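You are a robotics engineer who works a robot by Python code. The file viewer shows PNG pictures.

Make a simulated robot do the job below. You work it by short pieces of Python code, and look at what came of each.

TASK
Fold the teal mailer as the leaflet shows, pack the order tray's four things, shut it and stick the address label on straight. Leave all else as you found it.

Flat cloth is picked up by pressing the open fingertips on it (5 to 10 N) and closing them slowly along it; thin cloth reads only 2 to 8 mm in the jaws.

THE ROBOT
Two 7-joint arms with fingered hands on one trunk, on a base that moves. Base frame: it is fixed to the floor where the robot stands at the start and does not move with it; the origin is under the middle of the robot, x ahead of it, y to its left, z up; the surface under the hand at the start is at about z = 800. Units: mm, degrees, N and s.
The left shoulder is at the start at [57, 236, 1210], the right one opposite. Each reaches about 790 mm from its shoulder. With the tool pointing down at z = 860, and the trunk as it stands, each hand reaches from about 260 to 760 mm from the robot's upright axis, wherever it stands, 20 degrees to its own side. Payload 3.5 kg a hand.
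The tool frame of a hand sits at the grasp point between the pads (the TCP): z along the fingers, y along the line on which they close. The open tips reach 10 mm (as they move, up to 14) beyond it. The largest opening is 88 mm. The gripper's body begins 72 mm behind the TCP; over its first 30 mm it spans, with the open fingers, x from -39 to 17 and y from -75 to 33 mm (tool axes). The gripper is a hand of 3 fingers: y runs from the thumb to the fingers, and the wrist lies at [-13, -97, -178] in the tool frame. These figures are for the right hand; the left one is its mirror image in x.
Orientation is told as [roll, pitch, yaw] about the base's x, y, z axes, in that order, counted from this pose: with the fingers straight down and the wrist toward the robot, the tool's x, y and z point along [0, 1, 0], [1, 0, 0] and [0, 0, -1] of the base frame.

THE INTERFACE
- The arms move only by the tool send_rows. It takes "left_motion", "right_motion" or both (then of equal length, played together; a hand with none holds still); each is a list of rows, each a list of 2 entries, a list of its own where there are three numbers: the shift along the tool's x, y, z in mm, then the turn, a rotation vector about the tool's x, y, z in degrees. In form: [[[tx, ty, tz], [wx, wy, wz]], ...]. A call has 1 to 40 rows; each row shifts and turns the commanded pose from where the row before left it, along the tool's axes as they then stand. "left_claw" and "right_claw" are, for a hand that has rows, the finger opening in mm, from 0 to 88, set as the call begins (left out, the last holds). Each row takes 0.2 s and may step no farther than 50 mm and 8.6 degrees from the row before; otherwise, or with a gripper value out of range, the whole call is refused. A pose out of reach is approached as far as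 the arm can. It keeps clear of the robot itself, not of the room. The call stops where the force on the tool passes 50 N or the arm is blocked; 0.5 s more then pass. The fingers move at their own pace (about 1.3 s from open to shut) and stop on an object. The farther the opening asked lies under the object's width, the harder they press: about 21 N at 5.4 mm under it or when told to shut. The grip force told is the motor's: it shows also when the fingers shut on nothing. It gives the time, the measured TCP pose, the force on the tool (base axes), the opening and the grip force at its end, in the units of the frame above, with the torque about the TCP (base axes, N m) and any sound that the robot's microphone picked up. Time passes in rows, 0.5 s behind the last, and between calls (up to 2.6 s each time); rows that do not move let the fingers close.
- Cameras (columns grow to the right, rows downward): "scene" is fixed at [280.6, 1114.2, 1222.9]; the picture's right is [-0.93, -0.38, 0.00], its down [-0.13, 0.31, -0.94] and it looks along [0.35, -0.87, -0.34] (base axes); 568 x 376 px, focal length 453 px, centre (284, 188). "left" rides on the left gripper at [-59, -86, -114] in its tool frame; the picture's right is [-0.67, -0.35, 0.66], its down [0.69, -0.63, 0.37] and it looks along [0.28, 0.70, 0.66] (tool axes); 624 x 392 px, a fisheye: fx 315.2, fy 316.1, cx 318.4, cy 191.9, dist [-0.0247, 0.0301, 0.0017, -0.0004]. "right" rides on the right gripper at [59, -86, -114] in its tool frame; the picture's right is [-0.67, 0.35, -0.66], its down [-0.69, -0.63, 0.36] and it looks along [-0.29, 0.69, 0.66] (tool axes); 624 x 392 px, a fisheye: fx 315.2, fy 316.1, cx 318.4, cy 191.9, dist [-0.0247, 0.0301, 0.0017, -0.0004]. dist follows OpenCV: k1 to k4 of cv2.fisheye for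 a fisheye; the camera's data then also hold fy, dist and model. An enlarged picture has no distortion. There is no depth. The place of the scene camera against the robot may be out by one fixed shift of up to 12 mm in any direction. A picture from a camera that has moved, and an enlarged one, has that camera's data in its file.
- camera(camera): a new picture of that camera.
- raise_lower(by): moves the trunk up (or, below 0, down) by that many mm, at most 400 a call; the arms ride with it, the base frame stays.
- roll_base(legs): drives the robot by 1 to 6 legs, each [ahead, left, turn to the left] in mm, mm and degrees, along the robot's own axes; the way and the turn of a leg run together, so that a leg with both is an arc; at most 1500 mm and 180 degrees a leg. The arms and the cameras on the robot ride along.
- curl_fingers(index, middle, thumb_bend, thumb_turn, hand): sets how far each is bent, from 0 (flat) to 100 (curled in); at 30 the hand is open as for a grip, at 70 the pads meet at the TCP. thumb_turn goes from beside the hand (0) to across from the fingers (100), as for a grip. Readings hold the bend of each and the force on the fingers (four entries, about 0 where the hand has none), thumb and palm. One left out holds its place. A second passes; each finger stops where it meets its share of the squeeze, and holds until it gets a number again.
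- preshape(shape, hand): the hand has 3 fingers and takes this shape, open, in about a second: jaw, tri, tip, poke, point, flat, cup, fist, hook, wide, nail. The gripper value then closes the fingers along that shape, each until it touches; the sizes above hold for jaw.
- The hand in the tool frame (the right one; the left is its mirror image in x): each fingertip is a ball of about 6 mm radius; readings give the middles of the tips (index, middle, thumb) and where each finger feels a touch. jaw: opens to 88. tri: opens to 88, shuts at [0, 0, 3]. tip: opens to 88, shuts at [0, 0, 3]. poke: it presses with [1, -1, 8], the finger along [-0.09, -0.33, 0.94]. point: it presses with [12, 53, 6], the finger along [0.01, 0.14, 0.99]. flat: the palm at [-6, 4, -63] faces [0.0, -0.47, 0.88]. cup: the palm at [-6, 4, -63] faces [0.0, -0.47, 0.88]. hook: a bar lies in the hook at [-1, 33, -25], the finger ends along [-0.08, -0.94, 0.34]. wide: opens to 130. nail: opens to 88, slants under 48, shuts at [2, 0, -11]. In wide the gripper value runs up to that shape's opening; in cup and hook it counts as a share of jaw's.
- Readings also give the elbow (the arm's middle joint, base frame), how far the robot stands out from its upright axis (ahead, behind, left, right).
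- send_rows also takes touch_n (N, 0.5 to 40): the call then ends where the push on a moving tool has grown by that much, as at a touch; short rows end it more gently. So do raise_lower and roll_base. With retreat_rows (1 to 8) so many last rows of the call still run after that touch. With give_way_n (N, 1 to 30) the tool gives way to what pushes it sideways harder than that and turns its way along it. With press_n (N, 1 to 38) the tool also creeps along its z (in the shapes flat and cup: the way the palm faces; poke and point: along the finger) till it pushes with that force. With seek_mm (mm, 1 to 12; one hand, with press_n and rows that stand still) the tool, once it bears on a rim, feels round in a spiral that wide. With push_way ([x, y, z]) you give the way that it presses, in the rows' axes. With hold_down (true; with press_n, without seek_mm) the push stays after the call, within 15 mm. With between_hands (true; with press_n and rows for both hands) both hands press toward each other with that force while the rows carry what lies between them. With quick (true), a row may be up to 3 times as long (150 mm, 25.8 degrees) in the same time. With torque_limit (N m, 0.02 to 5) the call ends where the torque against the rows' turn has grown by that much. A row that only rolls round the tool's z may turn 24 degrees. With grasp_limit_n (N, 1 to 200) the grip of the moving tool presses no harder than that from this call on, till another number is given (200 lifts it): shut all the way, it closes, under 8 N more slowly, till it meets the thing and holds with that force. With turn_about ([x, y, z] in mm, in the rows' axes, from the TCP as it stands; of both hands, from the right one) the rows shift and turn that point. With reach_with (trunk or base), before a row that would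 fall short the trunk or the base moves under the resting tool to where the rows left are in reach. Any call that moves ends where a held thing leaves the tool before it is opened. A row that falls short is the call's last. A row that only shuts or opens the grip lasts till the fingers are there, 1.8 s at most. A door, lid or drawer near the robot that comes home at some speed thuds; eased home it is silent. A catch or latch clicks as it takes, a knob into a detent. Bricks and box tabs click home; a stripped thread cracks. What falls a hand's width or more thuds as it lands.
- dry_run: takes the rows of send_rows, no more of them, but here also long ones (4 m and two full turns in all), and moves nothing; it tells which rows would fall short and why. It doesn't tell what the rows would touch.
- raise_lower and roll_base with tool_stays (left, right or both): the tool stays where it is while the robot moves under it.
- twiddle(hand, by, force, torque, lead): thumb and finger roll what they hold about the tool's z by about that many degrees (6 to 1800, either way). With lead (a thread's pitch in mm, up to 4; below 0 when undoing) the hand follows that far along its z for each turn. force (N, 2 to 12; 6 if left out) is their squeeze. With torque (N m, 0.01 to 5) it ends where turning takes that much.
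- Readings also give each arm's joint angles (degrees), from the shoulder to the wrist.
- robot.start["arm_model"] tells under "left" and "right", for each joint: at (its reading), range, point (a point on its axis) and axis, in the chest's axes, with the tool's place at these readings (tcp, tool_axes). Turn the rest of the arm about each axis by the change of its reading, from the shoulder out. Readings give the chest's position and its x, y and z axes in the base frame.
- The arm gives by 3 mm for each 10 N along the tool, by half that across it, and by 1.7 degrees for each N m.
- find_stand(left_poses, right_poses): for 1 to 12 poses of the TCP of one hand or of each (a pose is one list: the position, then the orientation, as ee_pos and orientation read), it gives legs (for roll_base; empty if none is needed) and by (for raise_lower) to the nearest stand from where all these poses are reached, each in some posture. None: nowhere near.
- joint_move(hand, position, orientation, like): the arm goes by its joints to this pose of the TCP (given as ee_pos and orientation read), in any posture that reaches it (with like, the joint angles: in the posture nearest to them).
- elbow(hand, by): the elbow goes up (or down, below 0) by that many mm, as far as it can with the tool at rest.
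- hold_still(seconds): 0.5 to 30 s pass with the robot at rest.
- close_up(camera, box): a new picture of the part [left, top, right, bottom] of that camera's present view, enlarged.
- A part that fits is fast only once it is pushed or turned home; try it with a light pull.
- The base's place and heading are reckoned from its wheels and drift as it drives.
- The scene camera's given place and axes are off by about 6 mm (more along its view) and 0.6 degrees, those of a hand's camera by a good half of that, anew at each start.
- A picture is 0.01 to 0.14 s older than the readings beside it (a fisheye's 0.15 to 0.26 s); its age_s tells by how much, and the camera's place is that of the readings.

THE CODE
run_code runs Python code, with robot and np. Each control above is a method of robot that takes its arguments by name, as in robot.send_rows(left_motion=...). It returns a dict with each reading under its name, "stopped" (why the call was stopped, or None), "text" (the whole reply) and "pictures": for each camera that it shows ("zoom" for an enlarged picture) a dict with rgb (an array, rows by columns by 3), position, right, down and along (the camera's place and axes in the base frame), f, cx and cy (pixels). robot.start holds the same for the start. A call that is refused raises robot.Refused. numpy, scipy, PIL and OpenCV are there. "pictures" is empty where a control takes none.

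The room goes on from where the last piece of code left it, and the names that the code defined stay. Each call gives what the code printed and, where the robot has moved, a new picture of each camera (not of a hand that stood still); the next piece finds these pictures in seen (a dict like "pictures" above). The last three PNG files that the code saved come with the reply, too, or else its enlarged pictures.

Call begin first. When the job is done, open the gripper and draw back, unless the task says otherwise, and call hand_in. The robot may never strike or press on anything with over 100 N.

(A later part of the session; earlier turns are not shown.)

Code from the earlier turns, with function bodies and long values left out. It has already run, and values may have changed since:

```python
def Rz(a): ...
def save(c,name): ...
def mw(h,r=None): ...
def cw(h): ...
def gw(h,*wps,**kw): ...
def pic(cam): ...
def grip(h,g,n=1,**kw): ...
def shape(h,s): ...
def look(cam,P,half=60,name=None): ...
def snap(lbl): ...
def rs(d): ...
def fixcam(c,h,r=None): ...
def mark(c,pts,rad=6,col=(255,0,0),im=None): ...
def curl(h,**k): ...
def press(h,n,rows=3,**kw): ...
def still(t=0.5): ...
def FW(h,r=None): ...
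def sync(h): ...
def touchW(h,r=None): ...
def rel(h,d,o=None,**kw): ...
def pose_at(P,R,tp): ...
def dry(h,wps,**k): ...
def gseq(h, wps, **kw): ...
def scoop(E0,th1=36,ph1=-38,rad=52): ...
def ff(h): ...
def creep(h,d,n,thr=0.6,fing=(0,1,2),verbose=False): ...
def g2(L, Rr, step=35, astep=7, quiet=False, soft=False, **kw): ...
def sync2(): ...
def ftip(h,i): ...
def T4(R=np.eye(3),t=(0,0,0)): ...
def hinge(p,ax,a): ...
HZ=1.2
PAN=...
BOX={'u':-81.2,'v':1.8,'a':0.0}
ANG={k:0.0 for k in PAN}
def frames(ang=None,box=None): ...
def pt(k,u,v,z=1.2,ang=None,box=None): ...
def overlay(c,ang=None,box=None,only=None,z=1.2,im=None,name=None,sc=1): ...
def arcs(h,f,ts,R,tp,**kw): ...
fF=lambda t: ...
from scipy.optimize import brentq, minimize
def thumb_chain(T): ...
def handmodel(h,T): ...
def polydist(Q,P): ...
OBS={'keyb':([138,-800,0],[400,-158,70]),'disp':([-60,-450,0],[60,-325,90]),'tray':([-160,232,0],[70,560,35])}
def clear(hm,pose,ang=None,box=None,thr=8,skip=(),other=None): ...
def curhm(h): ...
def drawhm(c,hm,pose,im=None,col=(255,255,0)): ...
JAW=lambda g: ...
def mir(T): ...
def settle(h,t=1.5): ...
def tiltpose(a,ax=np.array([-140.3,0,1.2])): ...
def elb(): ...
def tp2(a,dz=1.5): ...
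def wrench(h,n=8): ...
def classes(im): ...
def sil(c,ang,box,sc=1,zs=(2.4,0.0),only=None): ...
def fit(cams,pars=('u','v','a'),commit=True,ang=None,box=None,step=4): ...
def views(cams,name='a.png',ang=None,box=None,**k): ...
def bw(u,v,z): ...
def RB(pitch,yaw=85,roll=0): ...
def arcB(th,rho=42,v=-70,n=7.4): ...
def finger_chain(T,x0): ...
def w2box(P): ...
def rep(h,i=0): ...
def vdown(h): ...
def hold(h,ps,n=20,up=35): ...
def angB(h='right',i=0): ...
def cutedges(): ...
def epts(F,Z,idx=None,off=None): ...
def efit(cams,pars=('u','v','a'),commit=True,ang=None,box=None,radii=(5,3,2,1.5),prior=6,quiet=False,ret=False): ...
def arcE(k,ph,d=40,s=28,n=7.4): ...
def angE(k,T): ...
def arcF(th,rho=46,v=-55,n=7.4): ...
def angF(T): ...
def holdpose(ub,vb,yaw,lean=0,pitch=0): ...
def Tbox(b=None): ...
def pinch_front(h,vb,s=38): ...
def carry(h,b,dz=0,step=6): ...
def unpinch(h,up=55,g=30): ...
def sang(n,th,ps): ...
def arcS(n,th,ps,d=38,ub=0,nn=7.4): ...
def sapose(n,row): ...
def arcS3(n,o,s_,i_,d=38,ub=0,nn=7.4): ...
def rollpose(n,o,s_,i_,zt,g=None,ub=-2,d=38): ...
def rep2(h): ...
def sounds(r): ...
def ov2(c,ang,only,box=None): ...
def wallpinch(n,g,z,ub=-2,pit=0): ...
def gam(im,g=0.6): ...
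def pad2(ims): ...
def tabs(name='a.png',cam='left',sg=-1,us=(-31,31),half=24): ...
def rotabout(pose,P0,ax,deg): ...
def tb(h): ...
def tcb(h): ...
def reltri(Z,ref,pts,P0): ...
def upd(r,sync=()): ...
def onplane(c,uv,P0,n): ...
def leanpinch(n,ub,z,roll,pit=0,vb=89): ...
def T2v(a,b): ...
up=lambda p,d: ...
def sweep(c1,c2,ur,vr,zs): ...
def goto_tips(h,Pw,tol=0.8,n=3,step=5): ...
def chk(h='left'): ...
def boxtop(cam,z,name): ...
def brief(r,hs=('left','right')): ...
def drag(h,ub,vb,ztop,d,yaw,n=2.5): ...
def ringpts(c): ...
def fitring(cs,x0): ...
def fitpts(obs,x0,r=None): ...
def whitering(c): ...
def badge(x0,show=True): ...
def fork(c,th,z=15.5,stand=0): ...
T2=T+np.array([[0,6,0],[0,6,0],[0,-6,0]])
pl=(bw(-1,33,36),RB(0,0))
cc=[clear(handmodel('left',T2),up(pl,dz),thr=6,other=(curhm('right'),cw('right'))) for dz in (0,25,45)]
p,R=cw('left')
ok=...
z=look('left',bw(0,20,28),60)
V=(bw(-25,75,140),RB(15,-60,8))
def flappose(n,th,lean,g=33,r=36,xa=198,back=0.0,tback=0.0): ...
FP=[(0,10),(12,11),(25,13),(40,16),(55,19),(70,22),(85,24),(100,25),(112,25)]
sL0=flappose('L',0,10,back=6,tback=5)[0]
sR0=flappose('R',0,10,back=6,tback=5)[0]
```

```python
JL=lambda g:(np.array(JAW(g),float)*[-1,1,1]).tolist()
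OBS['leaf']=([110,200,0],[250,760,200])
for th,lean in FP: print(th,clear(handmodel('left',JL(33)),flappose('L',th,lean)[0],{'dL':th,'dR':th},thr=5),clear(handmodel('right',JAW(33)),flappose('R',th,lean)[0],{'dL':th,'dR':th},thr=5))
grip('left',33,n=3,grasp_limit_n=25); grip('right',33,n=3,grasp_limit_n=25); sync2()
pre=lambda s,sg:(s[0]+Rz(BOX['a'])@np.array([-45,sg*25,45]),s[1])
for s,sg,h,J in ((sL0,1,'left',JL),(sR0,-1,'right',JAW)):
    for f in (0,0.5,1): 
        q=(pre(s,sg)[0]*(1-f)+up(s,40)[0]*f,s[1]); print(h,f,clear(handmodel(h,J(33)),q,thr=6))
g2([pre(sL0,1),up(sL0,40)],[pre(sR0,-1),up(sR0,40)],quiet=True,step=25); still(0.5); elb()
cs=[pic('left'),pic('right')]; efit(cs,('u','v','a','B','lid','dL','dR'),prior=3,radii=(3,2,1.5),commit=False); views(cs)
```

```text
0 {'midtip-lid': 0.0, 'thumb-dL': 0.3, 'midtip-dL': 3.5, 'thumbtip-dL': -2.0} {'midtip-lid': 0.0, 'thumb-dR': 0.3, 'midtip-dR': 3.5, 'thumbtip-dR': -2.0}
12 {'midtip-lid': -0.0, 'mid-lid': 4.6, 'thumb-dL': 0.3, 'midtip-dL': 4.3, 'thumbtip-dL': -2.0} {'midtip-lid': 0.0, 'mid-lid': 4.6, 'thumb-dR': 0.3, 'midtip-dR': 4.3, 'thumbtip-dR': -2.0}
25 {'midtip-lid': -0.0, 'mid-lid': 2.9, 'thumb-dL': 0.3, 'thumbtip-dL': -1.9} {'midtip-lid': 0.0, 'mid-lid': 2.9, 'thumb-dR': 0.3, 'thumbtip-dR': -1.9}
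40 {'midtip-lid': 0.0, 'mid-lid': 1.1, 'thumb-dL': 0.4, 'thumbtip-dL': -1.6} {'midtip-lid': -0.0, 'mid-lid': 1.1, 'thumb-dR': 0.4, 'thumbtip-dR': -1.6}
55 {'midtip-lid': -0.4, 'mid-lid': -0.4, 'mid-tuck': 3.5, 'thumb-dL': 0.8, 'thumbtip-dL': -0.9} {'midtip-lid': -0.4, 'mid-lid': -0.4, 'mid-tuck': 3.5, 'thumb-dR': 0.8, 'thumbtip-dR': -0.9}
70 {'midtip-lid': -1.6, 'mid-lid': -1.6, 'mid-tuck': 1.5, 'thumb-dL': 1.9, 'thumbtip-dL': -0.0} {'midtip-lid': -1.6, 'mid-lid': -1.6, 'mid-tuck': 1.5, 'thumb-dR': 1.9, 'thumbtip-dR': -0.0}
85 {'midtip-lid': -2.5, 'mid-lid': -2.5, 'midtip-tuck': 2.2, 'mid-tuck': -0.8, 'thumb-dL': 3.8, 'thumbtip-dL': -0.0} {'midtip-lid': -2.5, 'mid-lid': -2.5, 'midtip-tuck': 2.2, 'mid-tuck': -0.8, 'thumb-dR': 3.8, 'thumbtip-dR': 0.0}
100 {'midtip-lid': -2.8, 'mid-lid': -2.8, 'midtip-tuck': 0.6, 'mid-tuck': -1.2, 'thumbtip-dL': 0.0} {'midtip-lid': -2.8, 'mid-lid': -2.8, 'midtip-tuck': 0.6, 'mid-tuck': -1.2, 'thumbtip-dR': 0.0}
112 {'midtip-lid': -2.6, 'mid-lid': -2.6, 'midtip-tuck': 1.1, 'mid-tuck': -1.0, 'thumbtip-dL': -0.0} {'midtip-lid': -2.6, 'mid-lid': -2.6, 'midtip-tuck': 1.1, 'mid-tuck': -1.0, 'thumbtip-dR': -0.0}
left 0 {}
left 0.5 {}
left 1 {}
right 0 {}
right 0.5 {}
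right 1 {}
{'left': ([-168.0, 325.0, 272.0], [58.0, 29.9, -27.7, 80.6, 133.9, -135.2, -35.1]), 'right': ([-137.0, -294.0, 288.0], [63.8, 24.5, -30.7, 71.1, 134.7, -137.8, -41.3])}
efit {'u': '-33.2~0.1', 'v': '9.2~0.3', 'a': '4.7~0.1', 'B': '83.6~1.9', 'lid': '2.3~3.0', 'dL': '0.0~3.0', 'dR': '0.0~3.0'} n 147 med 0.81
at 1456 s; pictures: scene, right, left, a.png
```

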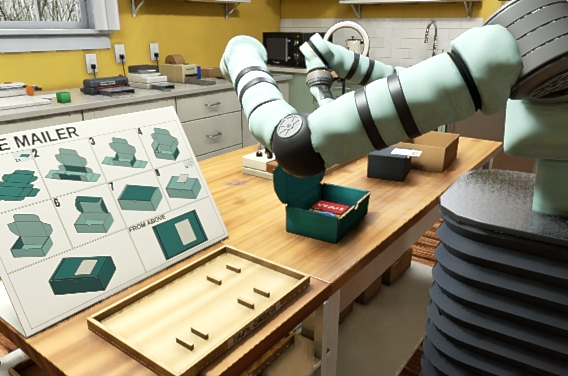

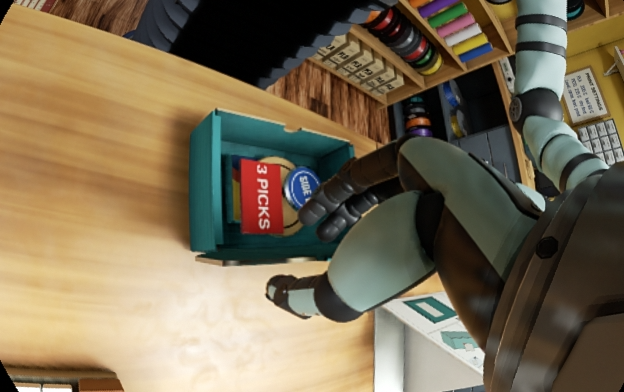

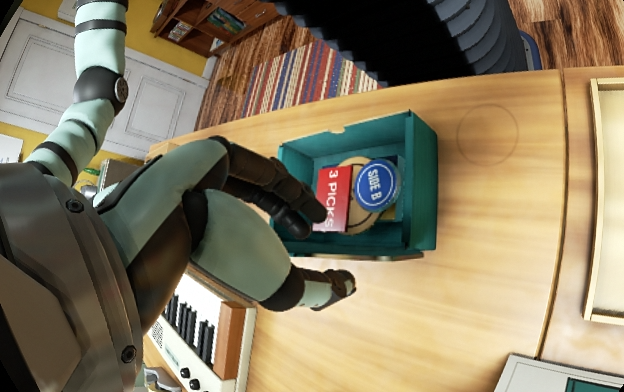

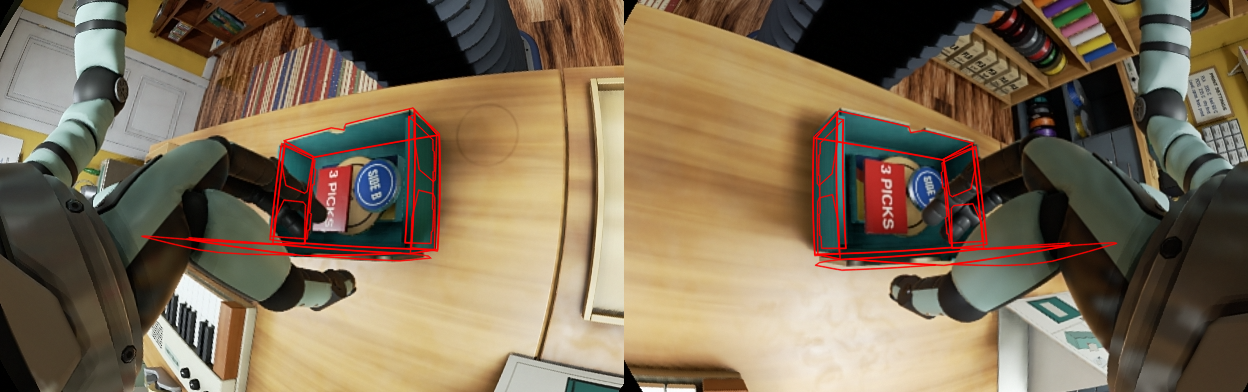

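```python
g2([sL0],[sR0],quiet=True,step=8); print(ff('left'),ff('right'),FW('left'),FW('right'))
def fp2(th,lean,back=0): return flappose('L',th,lean,back=back)[0],flappose('R',th,lean,back=back)[0]
for th,lean,back in ((0,10,1),(12,11,0),(25,13,0),(40,16,0.5),(55,19,1)):
    L_,R_=fp2(th,lean,back); g2([L_],[R_],quiet=True,step=3,astep=3,soft=True); print(th,ff('left'),ff('right'),FW('left'),FW('right'))
cs=[pic('left'),pic('right'),look('scene',bw(0,0,80),130)]; efit(cs,('u','v','a','B','lid','dL','dR'),ang={'dL':52,'dR':52},prior=5,radii=(4,3,2,1.5),commit=False); views(cs[:2],ang={'dL':52,'dR':52})
```

```text
[0.1 0.  0. ] [0.1 0.1 0. ] [-0.5  0.3 -0.1] [-0.4 -0.8 -0.1]
0 [0.  0.4 0.1] [0.  0.1 0.2] [-0.2 -0.4 -0.3] [-0.2  1.  -1.2]
12 [0.1 1.4 1.7] [0.1 1.6 1.8] [0.1 1.  0.4] [1.1 1.1 0.6]
25 [0.1 1.6 2.3] [0.1 3.4 2.8] [0.9 0.4 0.5] [-0.3  0.1 -1.1]
40 [0.  1.2 1.8] [0.  1.9 1.8] [ 1.   1.  -0.5] [0.1 0.  1. ]
55 [0.  0.9 2.3] [0.1 2.5 2.3] [0.4 1.4 0.9] [-0.5 -0.9 -0.1]
efit {'u': '-33.0~0.2', 'v': '11.9~0.2', 'a': '5.2~0.1', 'B': '84.9~0.6', 'lid': '2.4~0.9', 'dL': '52.0~0.5', 'dR': '53.6~0.4'} n 171 med 0.78
at 1465 s; pictures: scene, right, left, a.png
```

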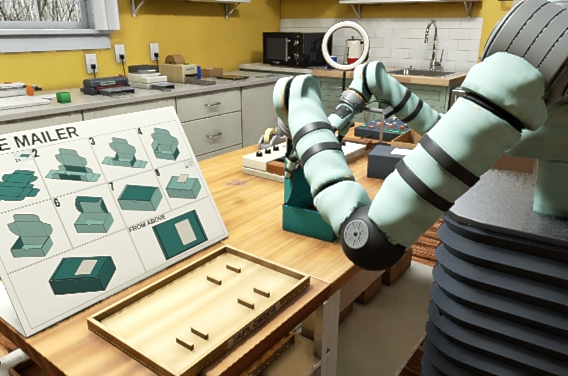

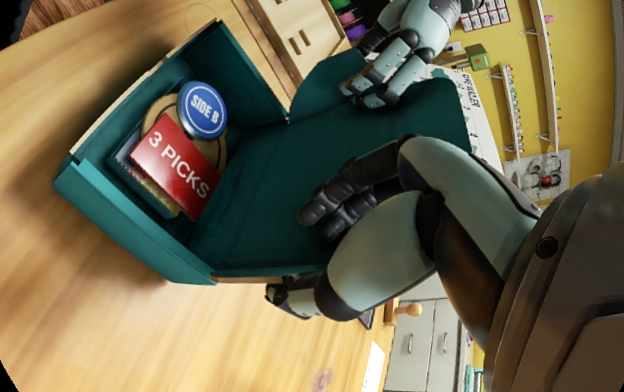

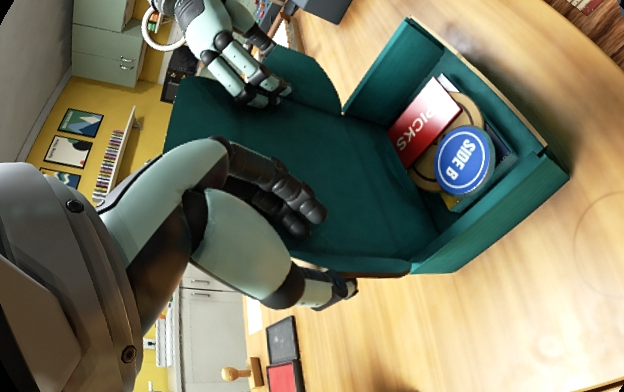

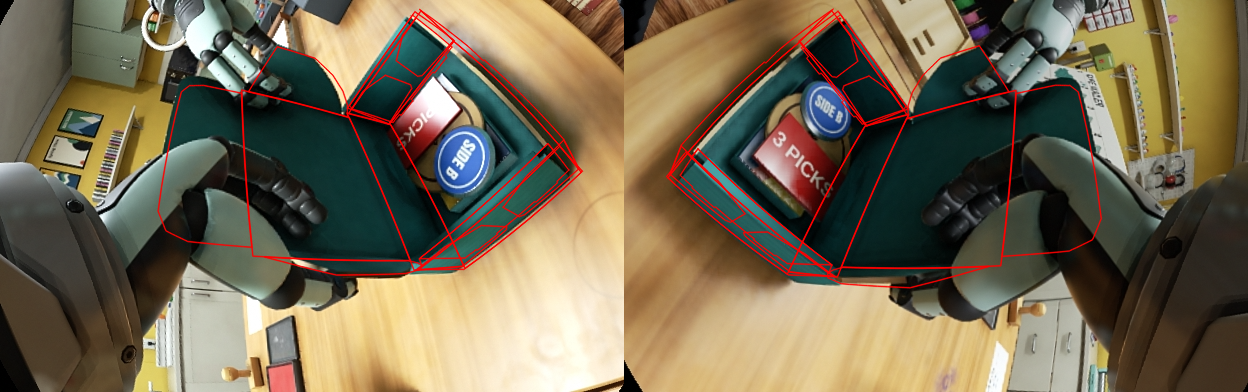

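```python
for u0,l0 in ((-25,8),(-21,10)):
    a_,b_=efit(cs,('u','v','a','B','lid','dL','dR'),box={'u':u0},ang={'dL':52,'dR':52,'lid':l0,'B':86},prior=5,radii=(5,4,3,2,1.5),commit=False)
views(cs[:2],ang=a_,box=b_); views(cs[2:],'b.png',ang=a_,box=b_)
```

```text
efit {'u': '-24.7~0.1', 'v': '10.7~0.2', 'a': '4.5~0.1', 'B': '87.6~0.4', 'lid': '3.0~0.6', 'dL': '50.0~0.4', 'dR': '48.8~0.8'} n 215 med 0.7
efit {'u': '-24.6~0.1', 'v': '10.3~0.2', 'a': '4.5~0.1', 'B': '87.5~0.4', 'lid': '3.1~0.6', 'dL': '49.7~0.4', 'dR': '44.2~1.2'} n 219 med 0.64
at 1465 s; pictures: a.png, b.png
```

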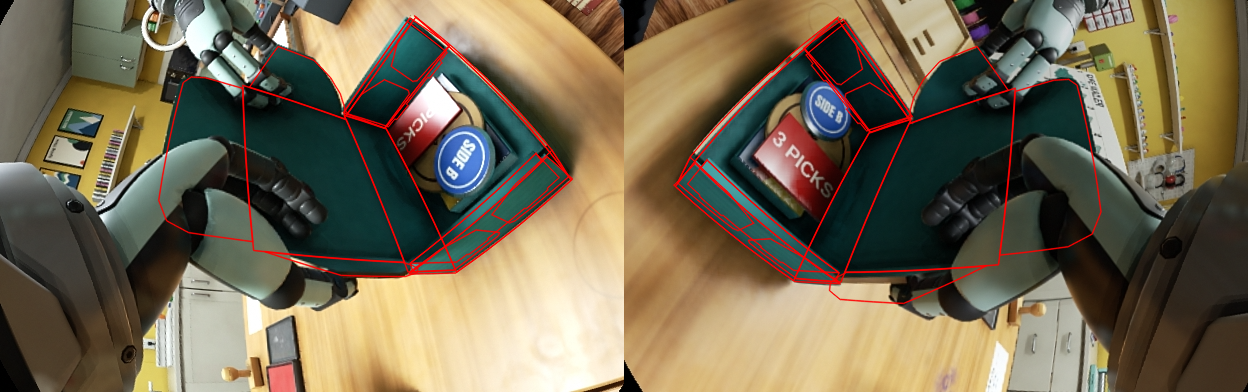

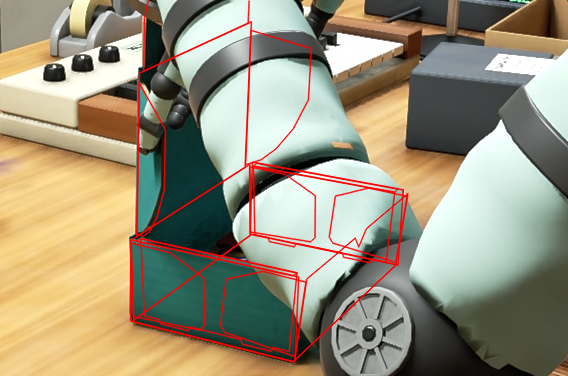

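```python
BOX.update({'u':-24.7,'v':10.6,'a':4.5}); ANG.update({'B':87.6,'lid':2.0})
for th,lean,back in ((70,22,2),(85,24,3),(100,25,3.5),(112,25,3.5)):
    L_,R_=fp2(th,lean,back); g2([L_],[R_],quiet=True,step=3,astep=3,soft=True); print(th,ff('left'),ff('right'),FW('left'),FW('right'))
cs=[pic('left'),pic('right'),look('scene',bw(0,0,80),130)]; a_,b_=efit(cs,('u','v','a','B','lid','dL','dR'),ang={'dL':106,'dR':106},prior=5,radii=(5,4,3,2,1.5),commit=False); views(cs[:2],ang=a_,box=b_)
```

```text
70 [0.1 0.  1.5] [0.1 1.5 2.4] [ 0.1  0.7 -0.2] [-1.  -3.3  1.1]
85 [0.  0.  2.1] [0.  0.4 2.3] [ 0.2  2.8 -0.1] [-0.4 -3.4  0.3]
100 [0.1 0.  1.9] [0.  0.3 2.1] [-0.3  1.5 -0.5] [-0.2 -1.7  0.9]
112 [0.  0.1 1.7] [0.  0.  2.1] [-0.6  2.2 -0.5] [-0.5 -2.5  0.9]
efit {'u': '-25.5~0.2', 'v': '11.1~0.2', 'a': '3.8~0.1', 'B': '89.6~0.3', 'lid': '-1.5~0.5', 'dL': '102.6~0.4', 'dR': '108.2~0.5'} n 235 med 0.69
at 1469 s; pictures: scene, right, left, a.png
```

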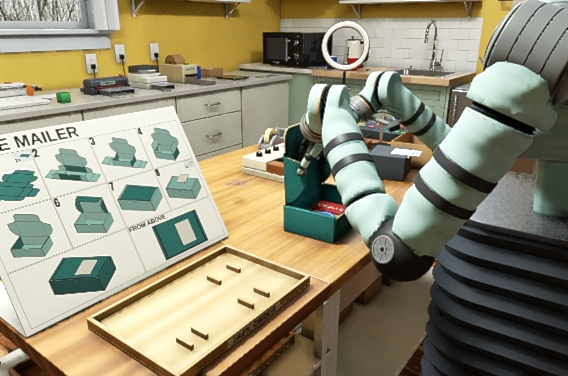

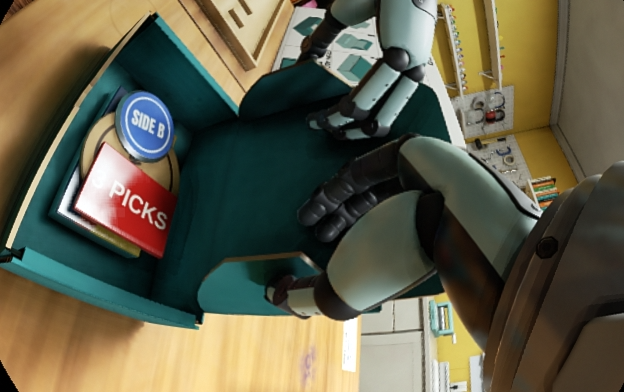

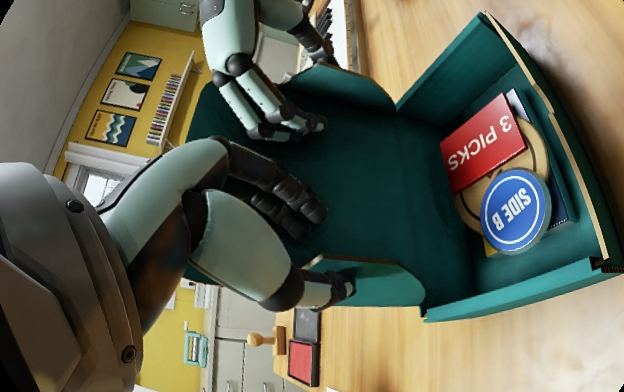

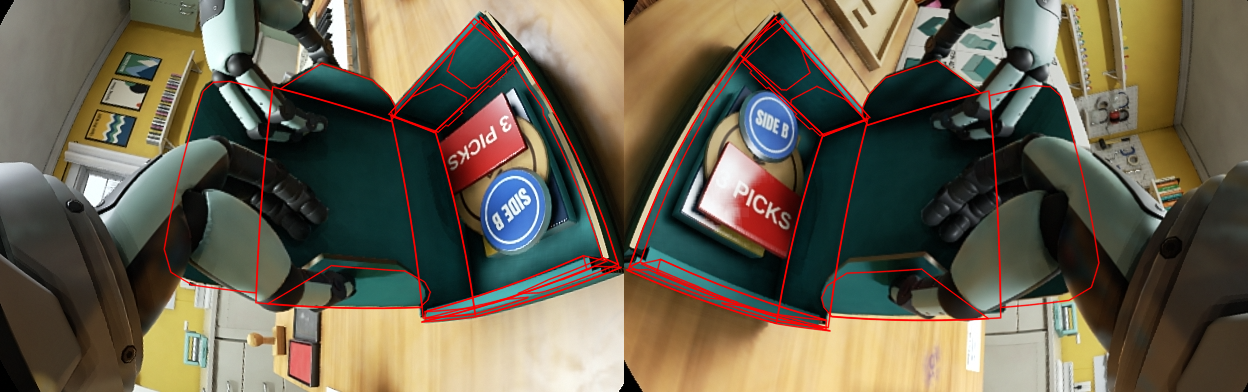

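```python
for th,lean,back in ((100,25,4),(88,24,4),(78,23,4),(68,22,4),(58,20,4)):
    L_,R_=fp2(th,lean,back); g2([L_],[R_],quiet=True,step=4,astep=3,soft=True); print(th,ff('left'),ff('right'))
    if max(ff('left')[2],ff('right')[2])<0.15: break
dvec=lambda sg,d:Rz(BOX['a'])@np.array([d[0],sg*d[1],d[2]])
g2([(L_[0]+dvec(1,[-14,0,32]),L_[1]),(L_[0]+dvec(1,[-70,40,40]),L_[1])],[(R_[0]+dvec(-1,[-14,0,32]),R_[1]),(R_[0]+dvec(-1,[-70,40,40]),R_[1])],quiet=True,step=10)
g2([(bw(-60,120,190),RB(10,-50,5))],[(bw(-60,-120,190),RB(10,50,5))],quiet=True,step=20); still(1)
cs=[pic('left'),pic('right'),look('scene',bw(0,0,100),130)]; efit(cs,('u','v','a','B','lid','dL','dR','tuck'),ang={'dL':82,'dR':82},prior=6,radii=(6,4,3,2,1.5)); views(cs[:2]); views(cs[2:],'b.png')
```

```text
100 [0.  0.1 1.2] [0.1 0.  1.2]
88 [0.  0.  0.6] [0.  0.1 0.8]
78 [0.1 0.  0.3] [0.  0.  0.2]
68 [0. 0. 0.] [0. 0. 0.]
efit {'u': '-24.6~0.2', 'v': '11.3~0.2', 'a': '3.9~0.1', 'B': '90.1~0.4', 'lid': '-2.7~0.6', 'dL': '69.3~0.4', 'dR': '68.4~1.1', 'tuck': '0.8~0.7'} n 258 med 0.51
at 1478 s; pictures: scene, right, left, a.png, b.png
```

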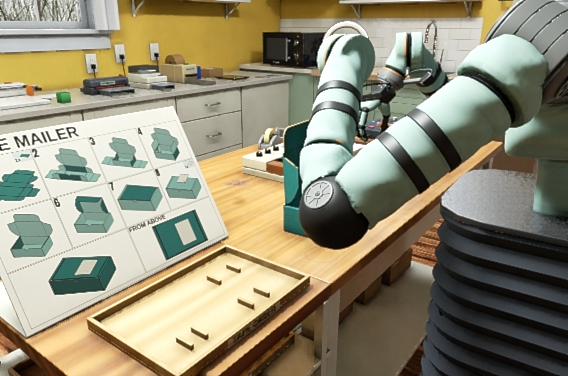

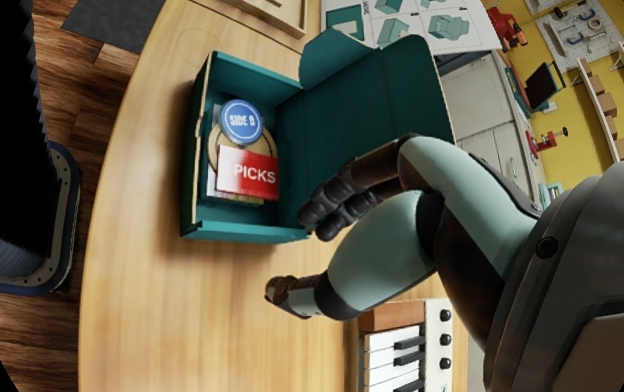

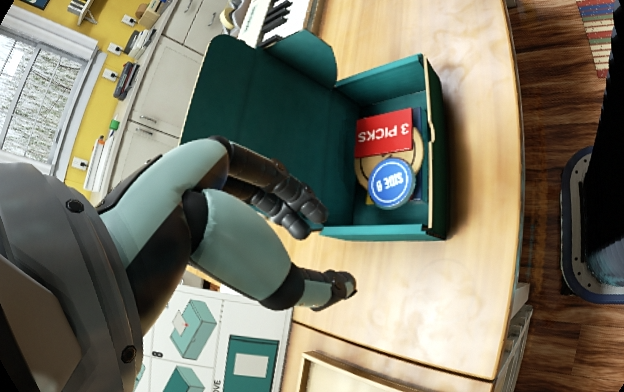

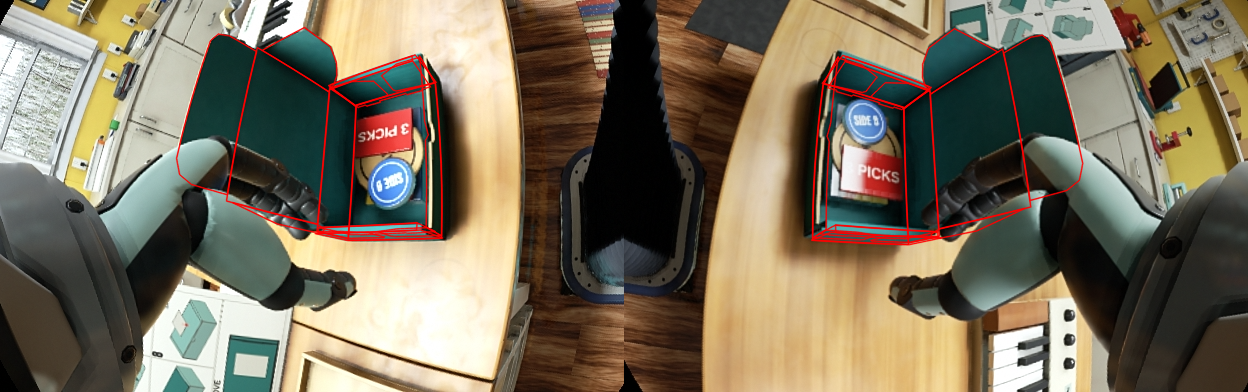

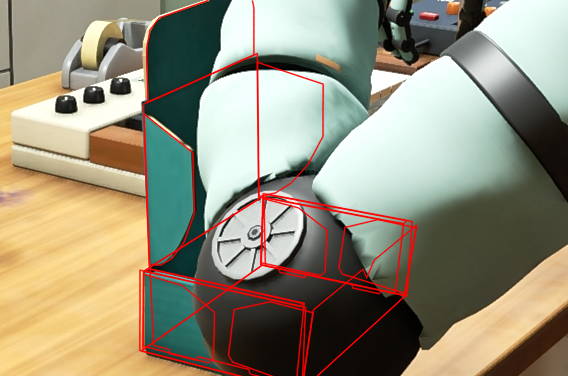

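```python
def fp3(th,lean,g,back,r=36): return flappose('L',th,lean,g=g,back=back,r=r)[0],flappose('R',th,lean,g=g,back=back,r=r)[0]
for g in (33,27):
  for th,back in ((60,5),(90,4),(112,4),(120,4),(127,4)):
    L_,R_=fp3(th,25,g,back); a={'dL':max(th,69),'dR':max(th,69)}
    print(g,th,round(flappose('L',th,25,g=g,back=back)[1]),clear(handmodel('left',JL(g)),L_,a,thr=14,other=(handmodel('right',JAW(g)),R_),skip=[(n,k) for n in('idx','idxtip','mid','midtip','palm') for k in('lid','tuck')]))
```

```text
33 60 80 {'thumb-dL': 7.3, 'thumbtip-dL': 5.5}
33 90 65 {'thumb-dL': 5.1, 'thumbtip-dL': -0.0}
33 112 64 {'thumb-dL': 8.5, 'thumbtip-dL': 0.0}
33 120 67 {'thumb-dL': 9.5, 'thumbtip-dL': 0.0}
33 127 70 {'thumb-dL': 10.1, 'thumbtip-dL': 0.0, 'mid-other': 4.8}
27 60 78 {'thumb-dL': 7.5, 'midtip-dL': 8.4, 'thumbtip-dL': 5.5}
27 90 60 {'thumb-dL': 5.0, 'thumbtip-dL': -0.0}
27 112 59 {'thumb-dL': 8.6, 'thumbtip-dL': 0.0}
27 120 62 {'thumb-dL': 9.7, 'thumbtip-dL': 0.0}
27 127 66 {'thumb-dL': 10.4, 'thumbtip-dL': 0.0}
at 1478 s; pictures: none, as the robot has not moved
```

```python
grip('left',27,n=3); grip('right',27,n=3); sync2()
L_,R_=fp3(56,22,27,5)
for f in ([-60,30,42],[-16,0,36],[-8,0,18]):
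    c=clear(handmodel('left',JL(27)),(L_[0]+dvec(1,f),L_[1]),thr=4); print(f,c); assert min(list(c.values())+[9])>1
g2([(L_[0]+dvec(1,[-60,30,42]),L_[1]),(L_[0]+dvec(1,[-16,0,36]),L_[1])],[(R_[0]+dvec(-1,[-60,30,42]),R_[1]),(R_[0]+dvec(-1,[-16,0,36]),R_[1])],quiet=True,step=18)
g2([L_],[R_],quiet=True,step=6); print(ff('left'),ff('right'))
for th,back in ((70,4),(85,4),(100,4),(112,4),(120,4),(126,4)):
    L_,R_=fp3(th,25,27,back); g2([L_],[R_],quiet=True,step=3,astep=3,soft=True); print(th,ff('left'),ff('right'),FW('left'),FW('right'))
still(2)
for th in (112,100,90,82,74,66):
    L_,R_=fp3(th,25,27,5); g2([L_],[R_],quiet=True,step=4,astep=3,soft=True); print(th,ff('left'),ff('right'))
    if max(ff('left')[2],ff('right')[2])<0.15: break
g2([(L_[0]+dvec(1,[-14,3,32]),L_[1]),(L_[0]+dvec(1,[-70,40,40]),L_[1])],[(R_[0]+dvec(-1,[-14,3,32]),R_[1]),(R_[0]+dvec(-1,[-70,40,40]),R_[1])],quiet=True,step=10)
g2([(bw(-60,120,190),RB(10,-50,5))],[(bw(-60,-120,190),RB(10,50,5))],quiet=True,step=20); still(1)
cs=[pic('left'),pic('right'),look('scene',bw(0,0,100),130)]; efit(cs,('u','v','a','B','lid','dL','dR','tuck'),ang={'dL':83,'dR':83},prior=6,radii=(6,4,3,2,1.5)); views(cs[:2])
```

```text
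[-60, 30, 42] {}
[-16, 0, 36] {}
[-8, 0, 18] {}
[0. 0. 0.] [0. 0. 0.]
70 [0.1 0.  0.3] [0.1 0.  0. ] [ 0.1 -0.1 -0.3] [ 0.2 -0.3 -0.2]
85 [0.1 0.1 0.8] [0.  0.4 0.8] [ 0.7  0.2 -1.2] [-0.1  0.1  0.2]
100 [0.  0.  1.3] [0.1 0.4 1.3] [-0.1  1.  -0.1] [ 0.1 -1.1  0.4]
112 [0.  0.  1.7] [0.  0.1 1.5] [-0.4  1.9  0.2] [-0.7 -1.9 -0.5]
120 [0.1 0.  2. ] [0.  0.1 1.8] [-0.3  2.2 -1.3] [ 0.5 -2.2  0.5]
126 [0.  0.1 2.1] [0.  0.  1.9] [0.7 1.7 0.4] [-0.2 -3.6  0. ]
112 [0.  0.  0.7] [0.  0.  0.6]
100 [0.1 0.1 0.3] [0.  0.2 0.2]
90 [0.1 0.  0. ] [0. 0. 0.]
efit {'u': '-29.8~0.2', 'v': '10.7~0.1', 'a': '3.9~0.1', 'B': '86.1~0.5', 'lid': '-1.8~0.8', 'dL': '88.7~0.5', 'dR': '89.2~0.6', 'tuck': '3.2~0.7'} n 250 med 0.49
at 1502 s; pictures: scene, right, left, a.png
```

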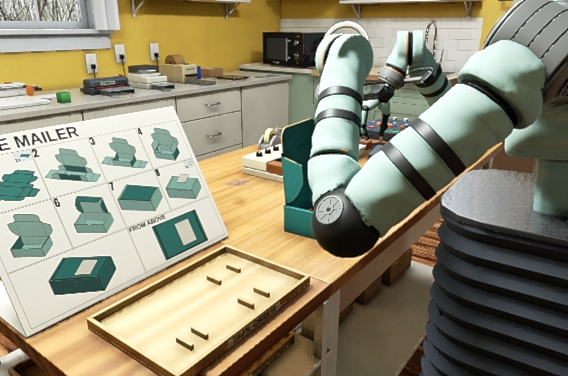

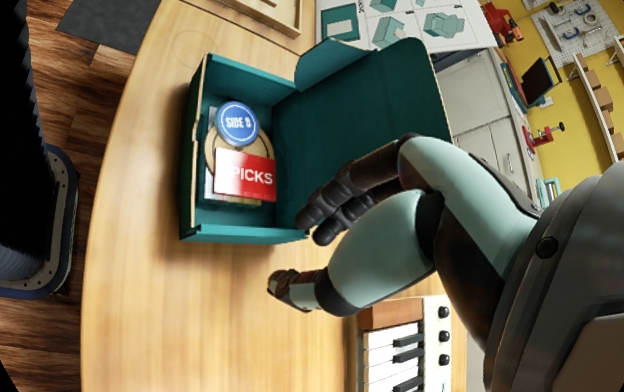

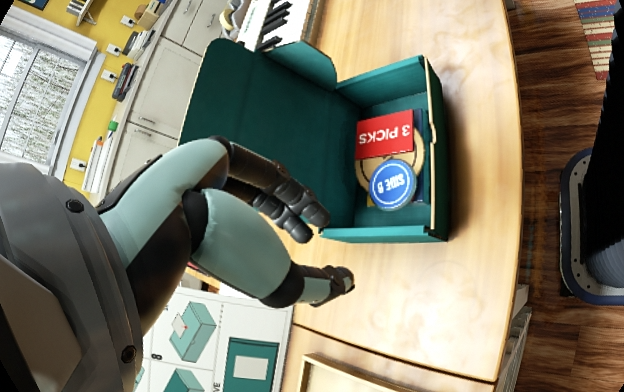

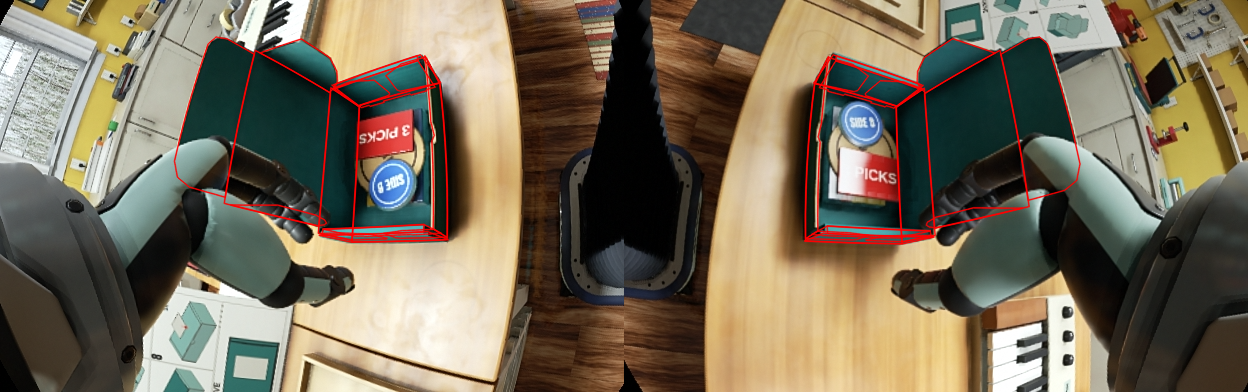

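```python
def tuckpose(phi,t,lead,r=36,Bv=90):
    a={'B':Bv,'lid':phi+90-Bv,'tuck':t}; return pose_at(pt('tuck',230+r,0,1.2,ang=a),RB(-(phi+t+lead),0),[1,0,3]),a
phi0=ANG['B']+ANG['lid']-90; print(phi0)
TP=[(phi0,ANG['tuck'],0,36,ANG['B']),(2,6,4,36,88),(8,13,8),(11,23,10),(11,36,10),(9,50,8),(6,65,3),(2,80,-3),(-1,95,-9)]
WP=leanpinch('R',-36,35,22); hmR=handmodel('right',JAW(8))
print(clear(handmodel('right',JAW(30)),WP,thr=10),clear(handmodel('right',JAW(30)),up(WP,40),thr=10))
for row in TP:
    ps,a=tuckpose(*row); print(row[:3],clear(handmodel('left',JL(2.4)),ps,a,thr=14,other=(hmR,WP),skip=[(n,'tuck') for n in('idx','mid','thumb','idxtip','midtip','thumbtip')]),clear(hmR,WP,a,thr=10,skip=[(n,k) for n in('idx','mid','thumb','idxtip','midtip','thumbtip') for k in('oR','iR','sR','feR')]))
dry('left',[up(tuckpose(*TP[0])[0],35)]+[tuckpose(*r)[0] for r in TP]); dry('right',[up(WP,50),WP]);
```

```text
-5.725291366231744
{'idx-F': 3.0, 'idxtip-F': 9.5} {}
(-5.725291366231744, 3.242085050324492, 0) {} {'idx-F': 2.9, 'idxtip-F': 9.2}
(2, 6, 4) {} {'idx-F': 2.9, 'idxtip-F': 9.2}
(8, 13, 8) {} {'idx-F': 2.9, 'idxtip-F': 9.2}
(11, 23, 10) {} {'idx-F': 2.9, 'idxtip-F': 9.2}
(11, 36, 10) {} {'idx-F': 2.9, 'idxtip-F': 9.2}
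(9, 50, 8) {} {'idx-F': 2.9, 'idxtip-F': 9.2}
(6, 65, 3) {} {'idx-F': 2.9, 'idxtip-F': 9.2}
(2, 80, -3) {'cam-other': 14.0} {'idx-F': 2.9, 'idxtip-F': 9.2}
(-1, 95, -9) {'cam-other': 5.9} {'idx-F': 2.9, 'idxtip-F': 9.2}
26 every row is in reach
left fingertips at the last pose, as now bent (base frame): [[562.0, 167.0, 987.0], [564.0, 181.0, 987.0], [559.0, 172.0, 947.0]]
9 every row is in reach
right fingertips at the last pose, as now bent (base frame): [[485.0, 114.0, 833.0], [498.0, 112.0, 837.0], [483.0, 75.0, 835.0]]
at 1502 s; pictures: scene
```

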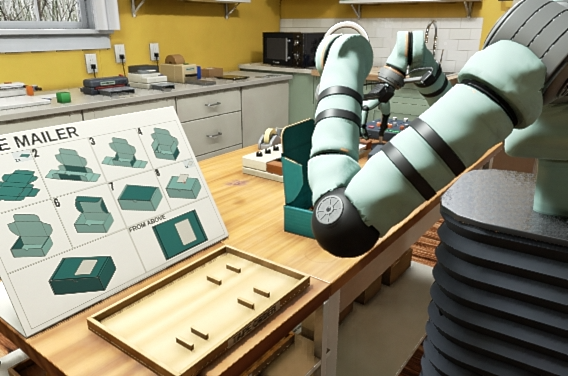

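```python
VT=18
def tuckpose(phi,t,lead,r=36,Bv=90):
    a={'B':Bv,'lid':phi+90-Bv,'tuck':t}; return pose_at(pt('tuck',230+r,VT,1.2,ang=a),RB(-(phi+t+lead),0),[1,0,3]),a
WP=leanpinch('R',-27,35,18)
print(clear(handmodel('right',JAW(30)),WP,thr=12),clear(handmodel('right',JAW(30)),up(WP,40),thr=12))
for row in TP[3:]:
    ps,a=tuckpose(*row); print(row[:3],clear(handmodel('left',JL(2.4)),ps,a,thr=16,other=(hmR,WP),skip=[(n,'tuck') for n in('idx','mid','thumb','idxtip','midtip','thumbtip')]),clear(hmR,WP,a,thr=12,skip=[(n,k) for n in('idx','mid','thumb','idxtip','midtip','thumbtip') for k in('oR','iR','sR','feR')]))
sync2(); gw('right',(WP[0]+[-10,0,60],WP[1]),quiet=True,claw=30); sync('right'); gw('right',up(WP,25),quiet=True,step=12); gw('right',WP,step=5,touch_n=4,quiet=True)
r=grip('right',0,n=6,grasp_limit_n=14); rep2('right')
ps0=tuckpose(*TP[0])[0]
gw('left',(bw(-40,60,265),RB(0,-20)),up(ps0,38),quiet=True,claw=30); still(0.5)
cs=[pic('left'),pic('right'),look('scene',bw(0,0,120),140)]; efit(cs,('u','v','a','B','lid','tuck'),prior=4,radii=(4,3,2,1.5)); views(cs[:2]); views(cs[2:],'b.png')
```

```text
{'thumbtip-oR': 10.4, 'midtip-iR': 10.7, 'idxtip-iR': 10.7} {}
(11, 23, 10) {} {}
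(11, 36, 10) {} {}
(9, 50, 8) {} {}
(6, 65, 3) {} {}
(2, 80, -3) {} {}
(-1, 95, -9) {} {}
  tips(box) [-32.1 -81.   34.5] [-27.  -98.3  37.9] gap 4.1 ff [ 8.   4.7 12.9] F [-0.1  0.   0.1]
efit {'u': '-31.2~0.1', 'v': '11.8~0.1', 'a': '3.2~0.1', 'B': '87.2~0.4', 'lid': '-2.7~0.7', 'tuck': '-0.2~0.7'} n 269 med 0.72
at 1512 s; pictures: scene, right, left, a.png, b.png
```

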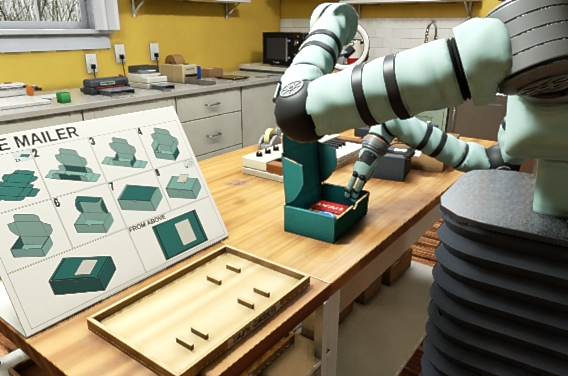

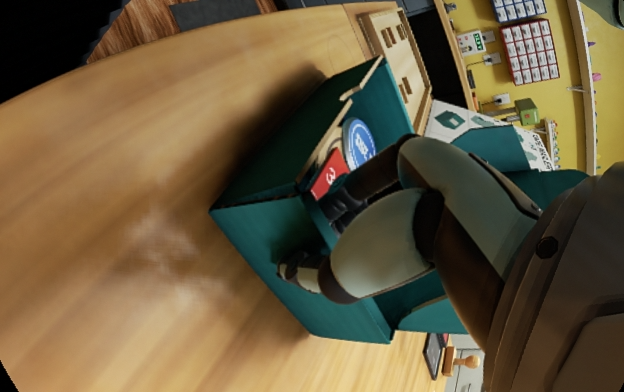

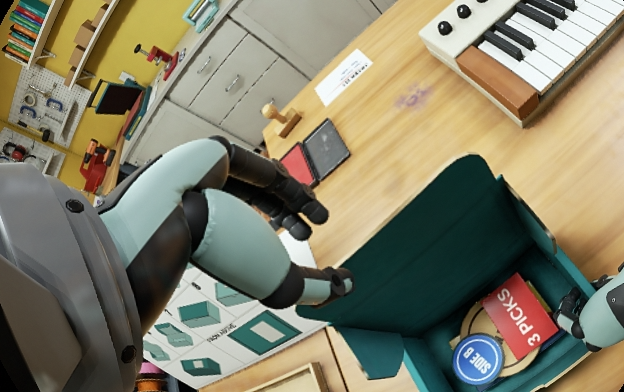

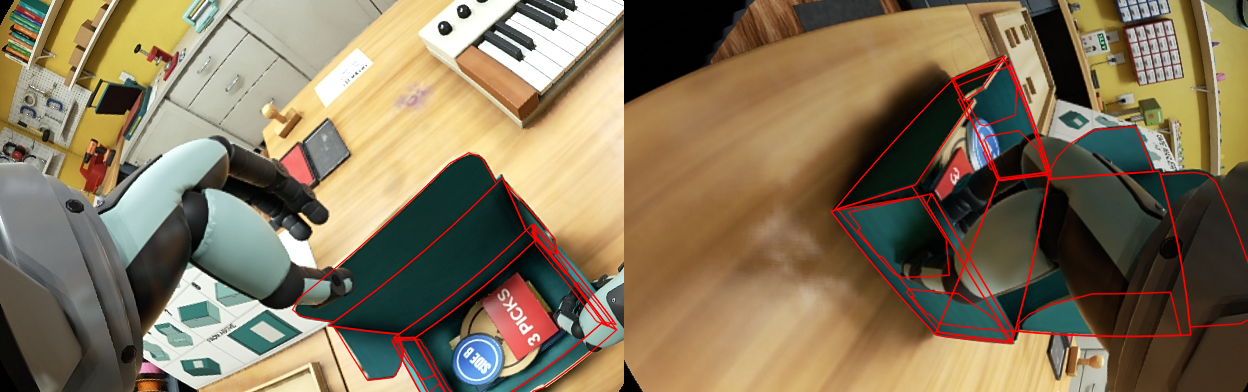

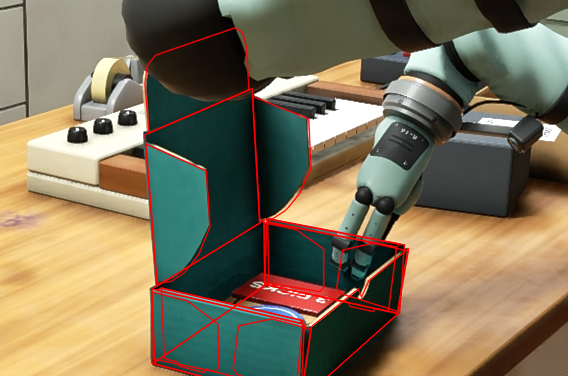

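```python
phi0=ANG['B']+ANG['lid']-90
TP=[(phi0,0,0,36,ANG['B']),(2,4,8,36,88),(8,12,12),(11,23,12),(11,36,11),(9,50,8),(6,65,3),(2,80,-3),(-1,95,-9)]
ps0=tuckpose(*TP[0])[0]; sync('left')
gw('left',up(ps0,25),quiet=True); gw('left',ps0,step=5,quiet=True,touch_n=3); print(ff('left'),FW('left'))
r=grip('left',0,n=5,grasp_limit_n=22); brief(r,('left',))
for row in TP[1:6]:
    ps,a=tuckpose(*row); r=gw('left',ps,step=5,astep=4,quiet=True,soft=True); print(row[:3],ff('left'),FW('left'),FW('right'),r.get('left_touch'))
    if r['stopped']: break
cs=[pic('left'),pic('right'),look('scene',bw(0,0,120),140)]; a_,b_=efit(cs,('u','v','a','B','lid','tuck'),ang=a,prior=8,radii=(6,4,3,2,1.5),commit=False); views(cs[:2],ang=a_,box=b_); views(cs[2:],'b.png',ang=a_,box=b_)
```

```text
[0. 0. 0.] [ 0.1 -0.4 -0.8]
t=1517.0 l: p=[ 40.6  33.2 208.6] o=[-0.1  5.6  3.3] F=[0.3 0.2 0. ] gap=0.0 ff=[11.0, 8.0, 0.0, 0.0, 19.0, 0.1] touch=[[40.3, 28.8, 204.8], [40.2, 45.9, 205.2], [37.5, 34.1, 206.2]]
(2, 4, 8) [12.4  8.4 20. ] [ 0.5 -0.3  1.8] [0.1 0.9 0.1] [[-4.0, 1.2, 1.9], [10.6, 0.2, 3.3], [0.4, -1.9, 2.0]]
(8, 12, 12) [13.   8.7 20.8] [0.1 0.9 1. ] [-0.8 -1.   0.7] [[-5.1, 2.1, 1.8], [6.6, 0.1, 2.9], [0.1, -1.5, 2.4]]
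(11, 23, 12) [13.9  9.3 22.3] [-0.8 -0.1  2.7] [-0.8  0.2  0. ] [[-4.8, 2.2, 2.1], [10.0, 0.6, 3.0], [0.3, -2.1, 3.0]]
(11, 36, 11) [13.3 10.5 23. ] [-0.7  1.   3.5] [-0.3 -0.7 -0.6] [[-5.6, 1.6, 1.7], [7.4, 1.7, 3.5], [0.1, -1.9, 3.9]]
(9, 50, 8) [14.4 11.2 22.3] [-3.6 -0.9  9.1] [ 1.3  1.4 -0.5] [[-4.8, 1.3, 1.9], [10.2, 1.6, 3.2], [0.2, -0.1, 2.7]]
efit {'u': '-30.2~0.1', 'v': '12.3~0.1', 'a': '1.7~0.1', 'B': '91.0~0.5', 'lid': '12.6~0.8', 'tuck': '39.9~0.9'} n 132 med 0.45
at 1523 s; pictures: scene, left, a.png, b.png
```

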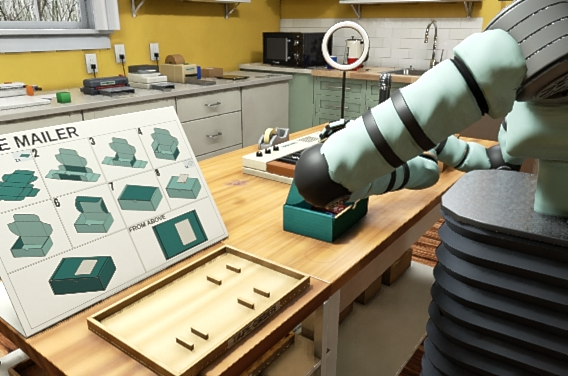

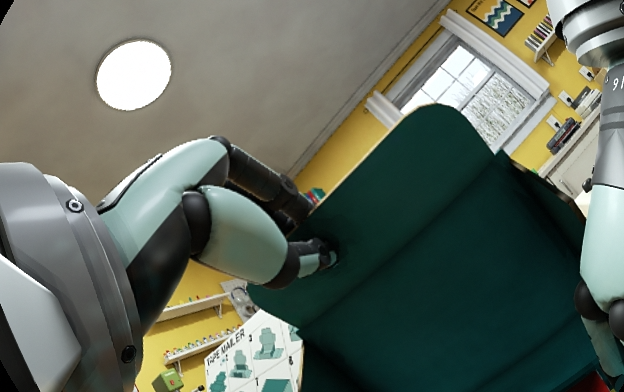

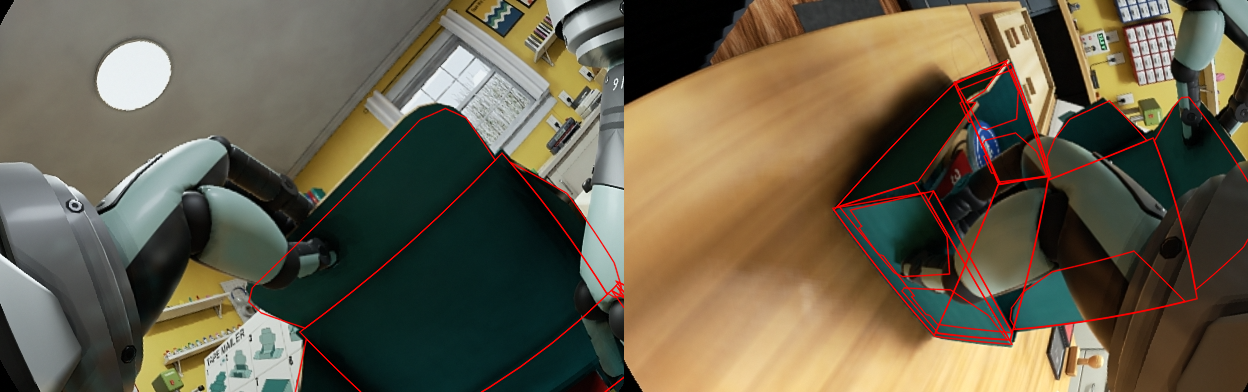

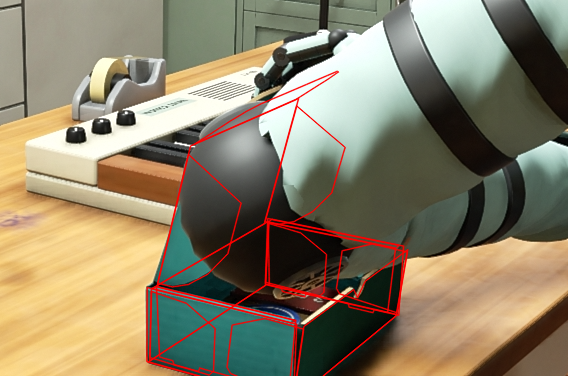

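```python
import inspect
for k,v in PAN.items(): print(k, v[:3], np.round(np.array(v[3]),1).tolist())
print(OBS, VT, HZ)
```

```text
base (None, None, None) [[-59.3, -92.5], [-59.3, 92.5], [59.3, 92.5], [59.3, -92.5]]
F ('base', (-59.3, 0), (0, 1, 0)) [[-59.3, -90.3], [-117.0, -90.3], [-117.0, -10.0], [-107.0, 0.0], [-117.0, 10.0], [-117.0, 90.3], [-59.3, 90.3]]
B ('base', (59.3, 0), (0, -1, 0)) [[59.3, -90.3], [117.0, -90.3], [117.0, 90.3], [59.3, 90.3]]
lid ('B', (117, 0), (0, -1, 0)) [[117.0, -82.5], [230.0, -82.5], [230.0, 82.5], [117.0, 82.5]]
tuck ('lid', (230, 0), (0, -1, 0)) [[230.0, -77.0], [265.0, -77.0], [277.0, -72.0], [282.5, -60.0], [282.5, 60.0], [277.0, 72.0], [265.0, 77.0], [230.0, 77.0]]
feL ('F', (0, 90.3), (1, 0, 0)) [[-62.0, 90.3], [-62.0, 141.0], [-66.0, 144.5], [-99.5, 144.5], [-113.0, 120.0], [-115.0, 90.3]]
beL ('B', (0, 90.3), (1, 0, 0)) [[62.0, 90.3], [62.0, 141.0], [66.0, 144.5], [99.5, 144.5], [113.0, 120.0], [115.0, 90.3]]
oL ('base', (0, 92.5), (1, 0, 0)) [[-60.5, 92.5], [-60.5, 151.5], [60.5, 151.5], [60.5, 92.5]]
sL ('oL', (0, 151.5), (1, 0, 0)) [[-56.5, 151.5], [-56.5, 158.0], [56.5, 158.0], [56.5, 151.5]]
iL ('sL', (0, 158), (1, 0, 0)) [[-56.5, 158.0], [-53.5, 213.5], [-42.0, 213.5], [-41.0, 216.5], [-20.0, 216.5], [-19.0, 213.5], [19.0, 213.5], [20.0, 216.5], [41.0, 216.5], [42.0, 213.5], [53.5, 213.5], [56.5, 158.0]]
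dL ('lid', (0, 82.5), (1, 0, 0)) [[119.0, 82.5], [122.0, 95.0], [130.0, 107.0], [145.0, 120.0], [167.0, 131.0], [207.0, 131.0], [223.5, 82.5]]
feR ('F', (0, -90.3), (-1, 0, 0)) [[-62.0, -90.3], [-62.0, -141.0], [-66.0, -144.5], [-99.5, -144.5], [-113.0, -120.0], [-115.0, -90.3]]
beR ('B', (0, -90.3), (-1, 0, 0)) [[62.0, -90.3], [62.0, -141.0], [66.0, -144.5], [99.5, -144.5], [113.0, -120.0], [115.0, -90.3]]
oR ('base', (0, -92.5), (-1, 0, 0)) [[-60.5, -92.5], [-60.5, -151.5], [60.5, -151.5], [60.5, -92.5]]
sR ('oR', (0, -151.5), (-1, 0, 0)) [[-56.5, -151.5], [-56.5, -158.0], [56.5, -158.0], [56.5, -151.5]]
iR ('sR', (0, -158), (-1, 0, 0)) [[-56.5, -158.0], [-53.5, -213.5], [-42.0, -213.5], [-41.0, -216.5], [-20.0, -216.5], [-19.0, -213.5], [19.0, -213.5], [20.0, -216.5], [41.0, -216.5], [42.0, -213.5], [53.5, -213.5], [56.5, -158.0]]
dR ('lid', (0, -82.5), (-1, 0, 0)) [[119.0, -82.5], [122.0, -95.0], [130.0, -107.0], [145.0, -120.0], [167.0, -131.0], [207.0, -131.0], [223.5, -82.5]]
{'keyb': ([146, -800, 0], [400, -155, 70]), 'disp': ([-75, -470, 0], [55, -347, 75]), 'tray': ([-140, 259, 0], [70, 565, 20]), 'leaf': ([110, 200, 0], [250, 760, 200])} 18 1.2
at 1523 s; pictures: none, as the robot has not moved
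```

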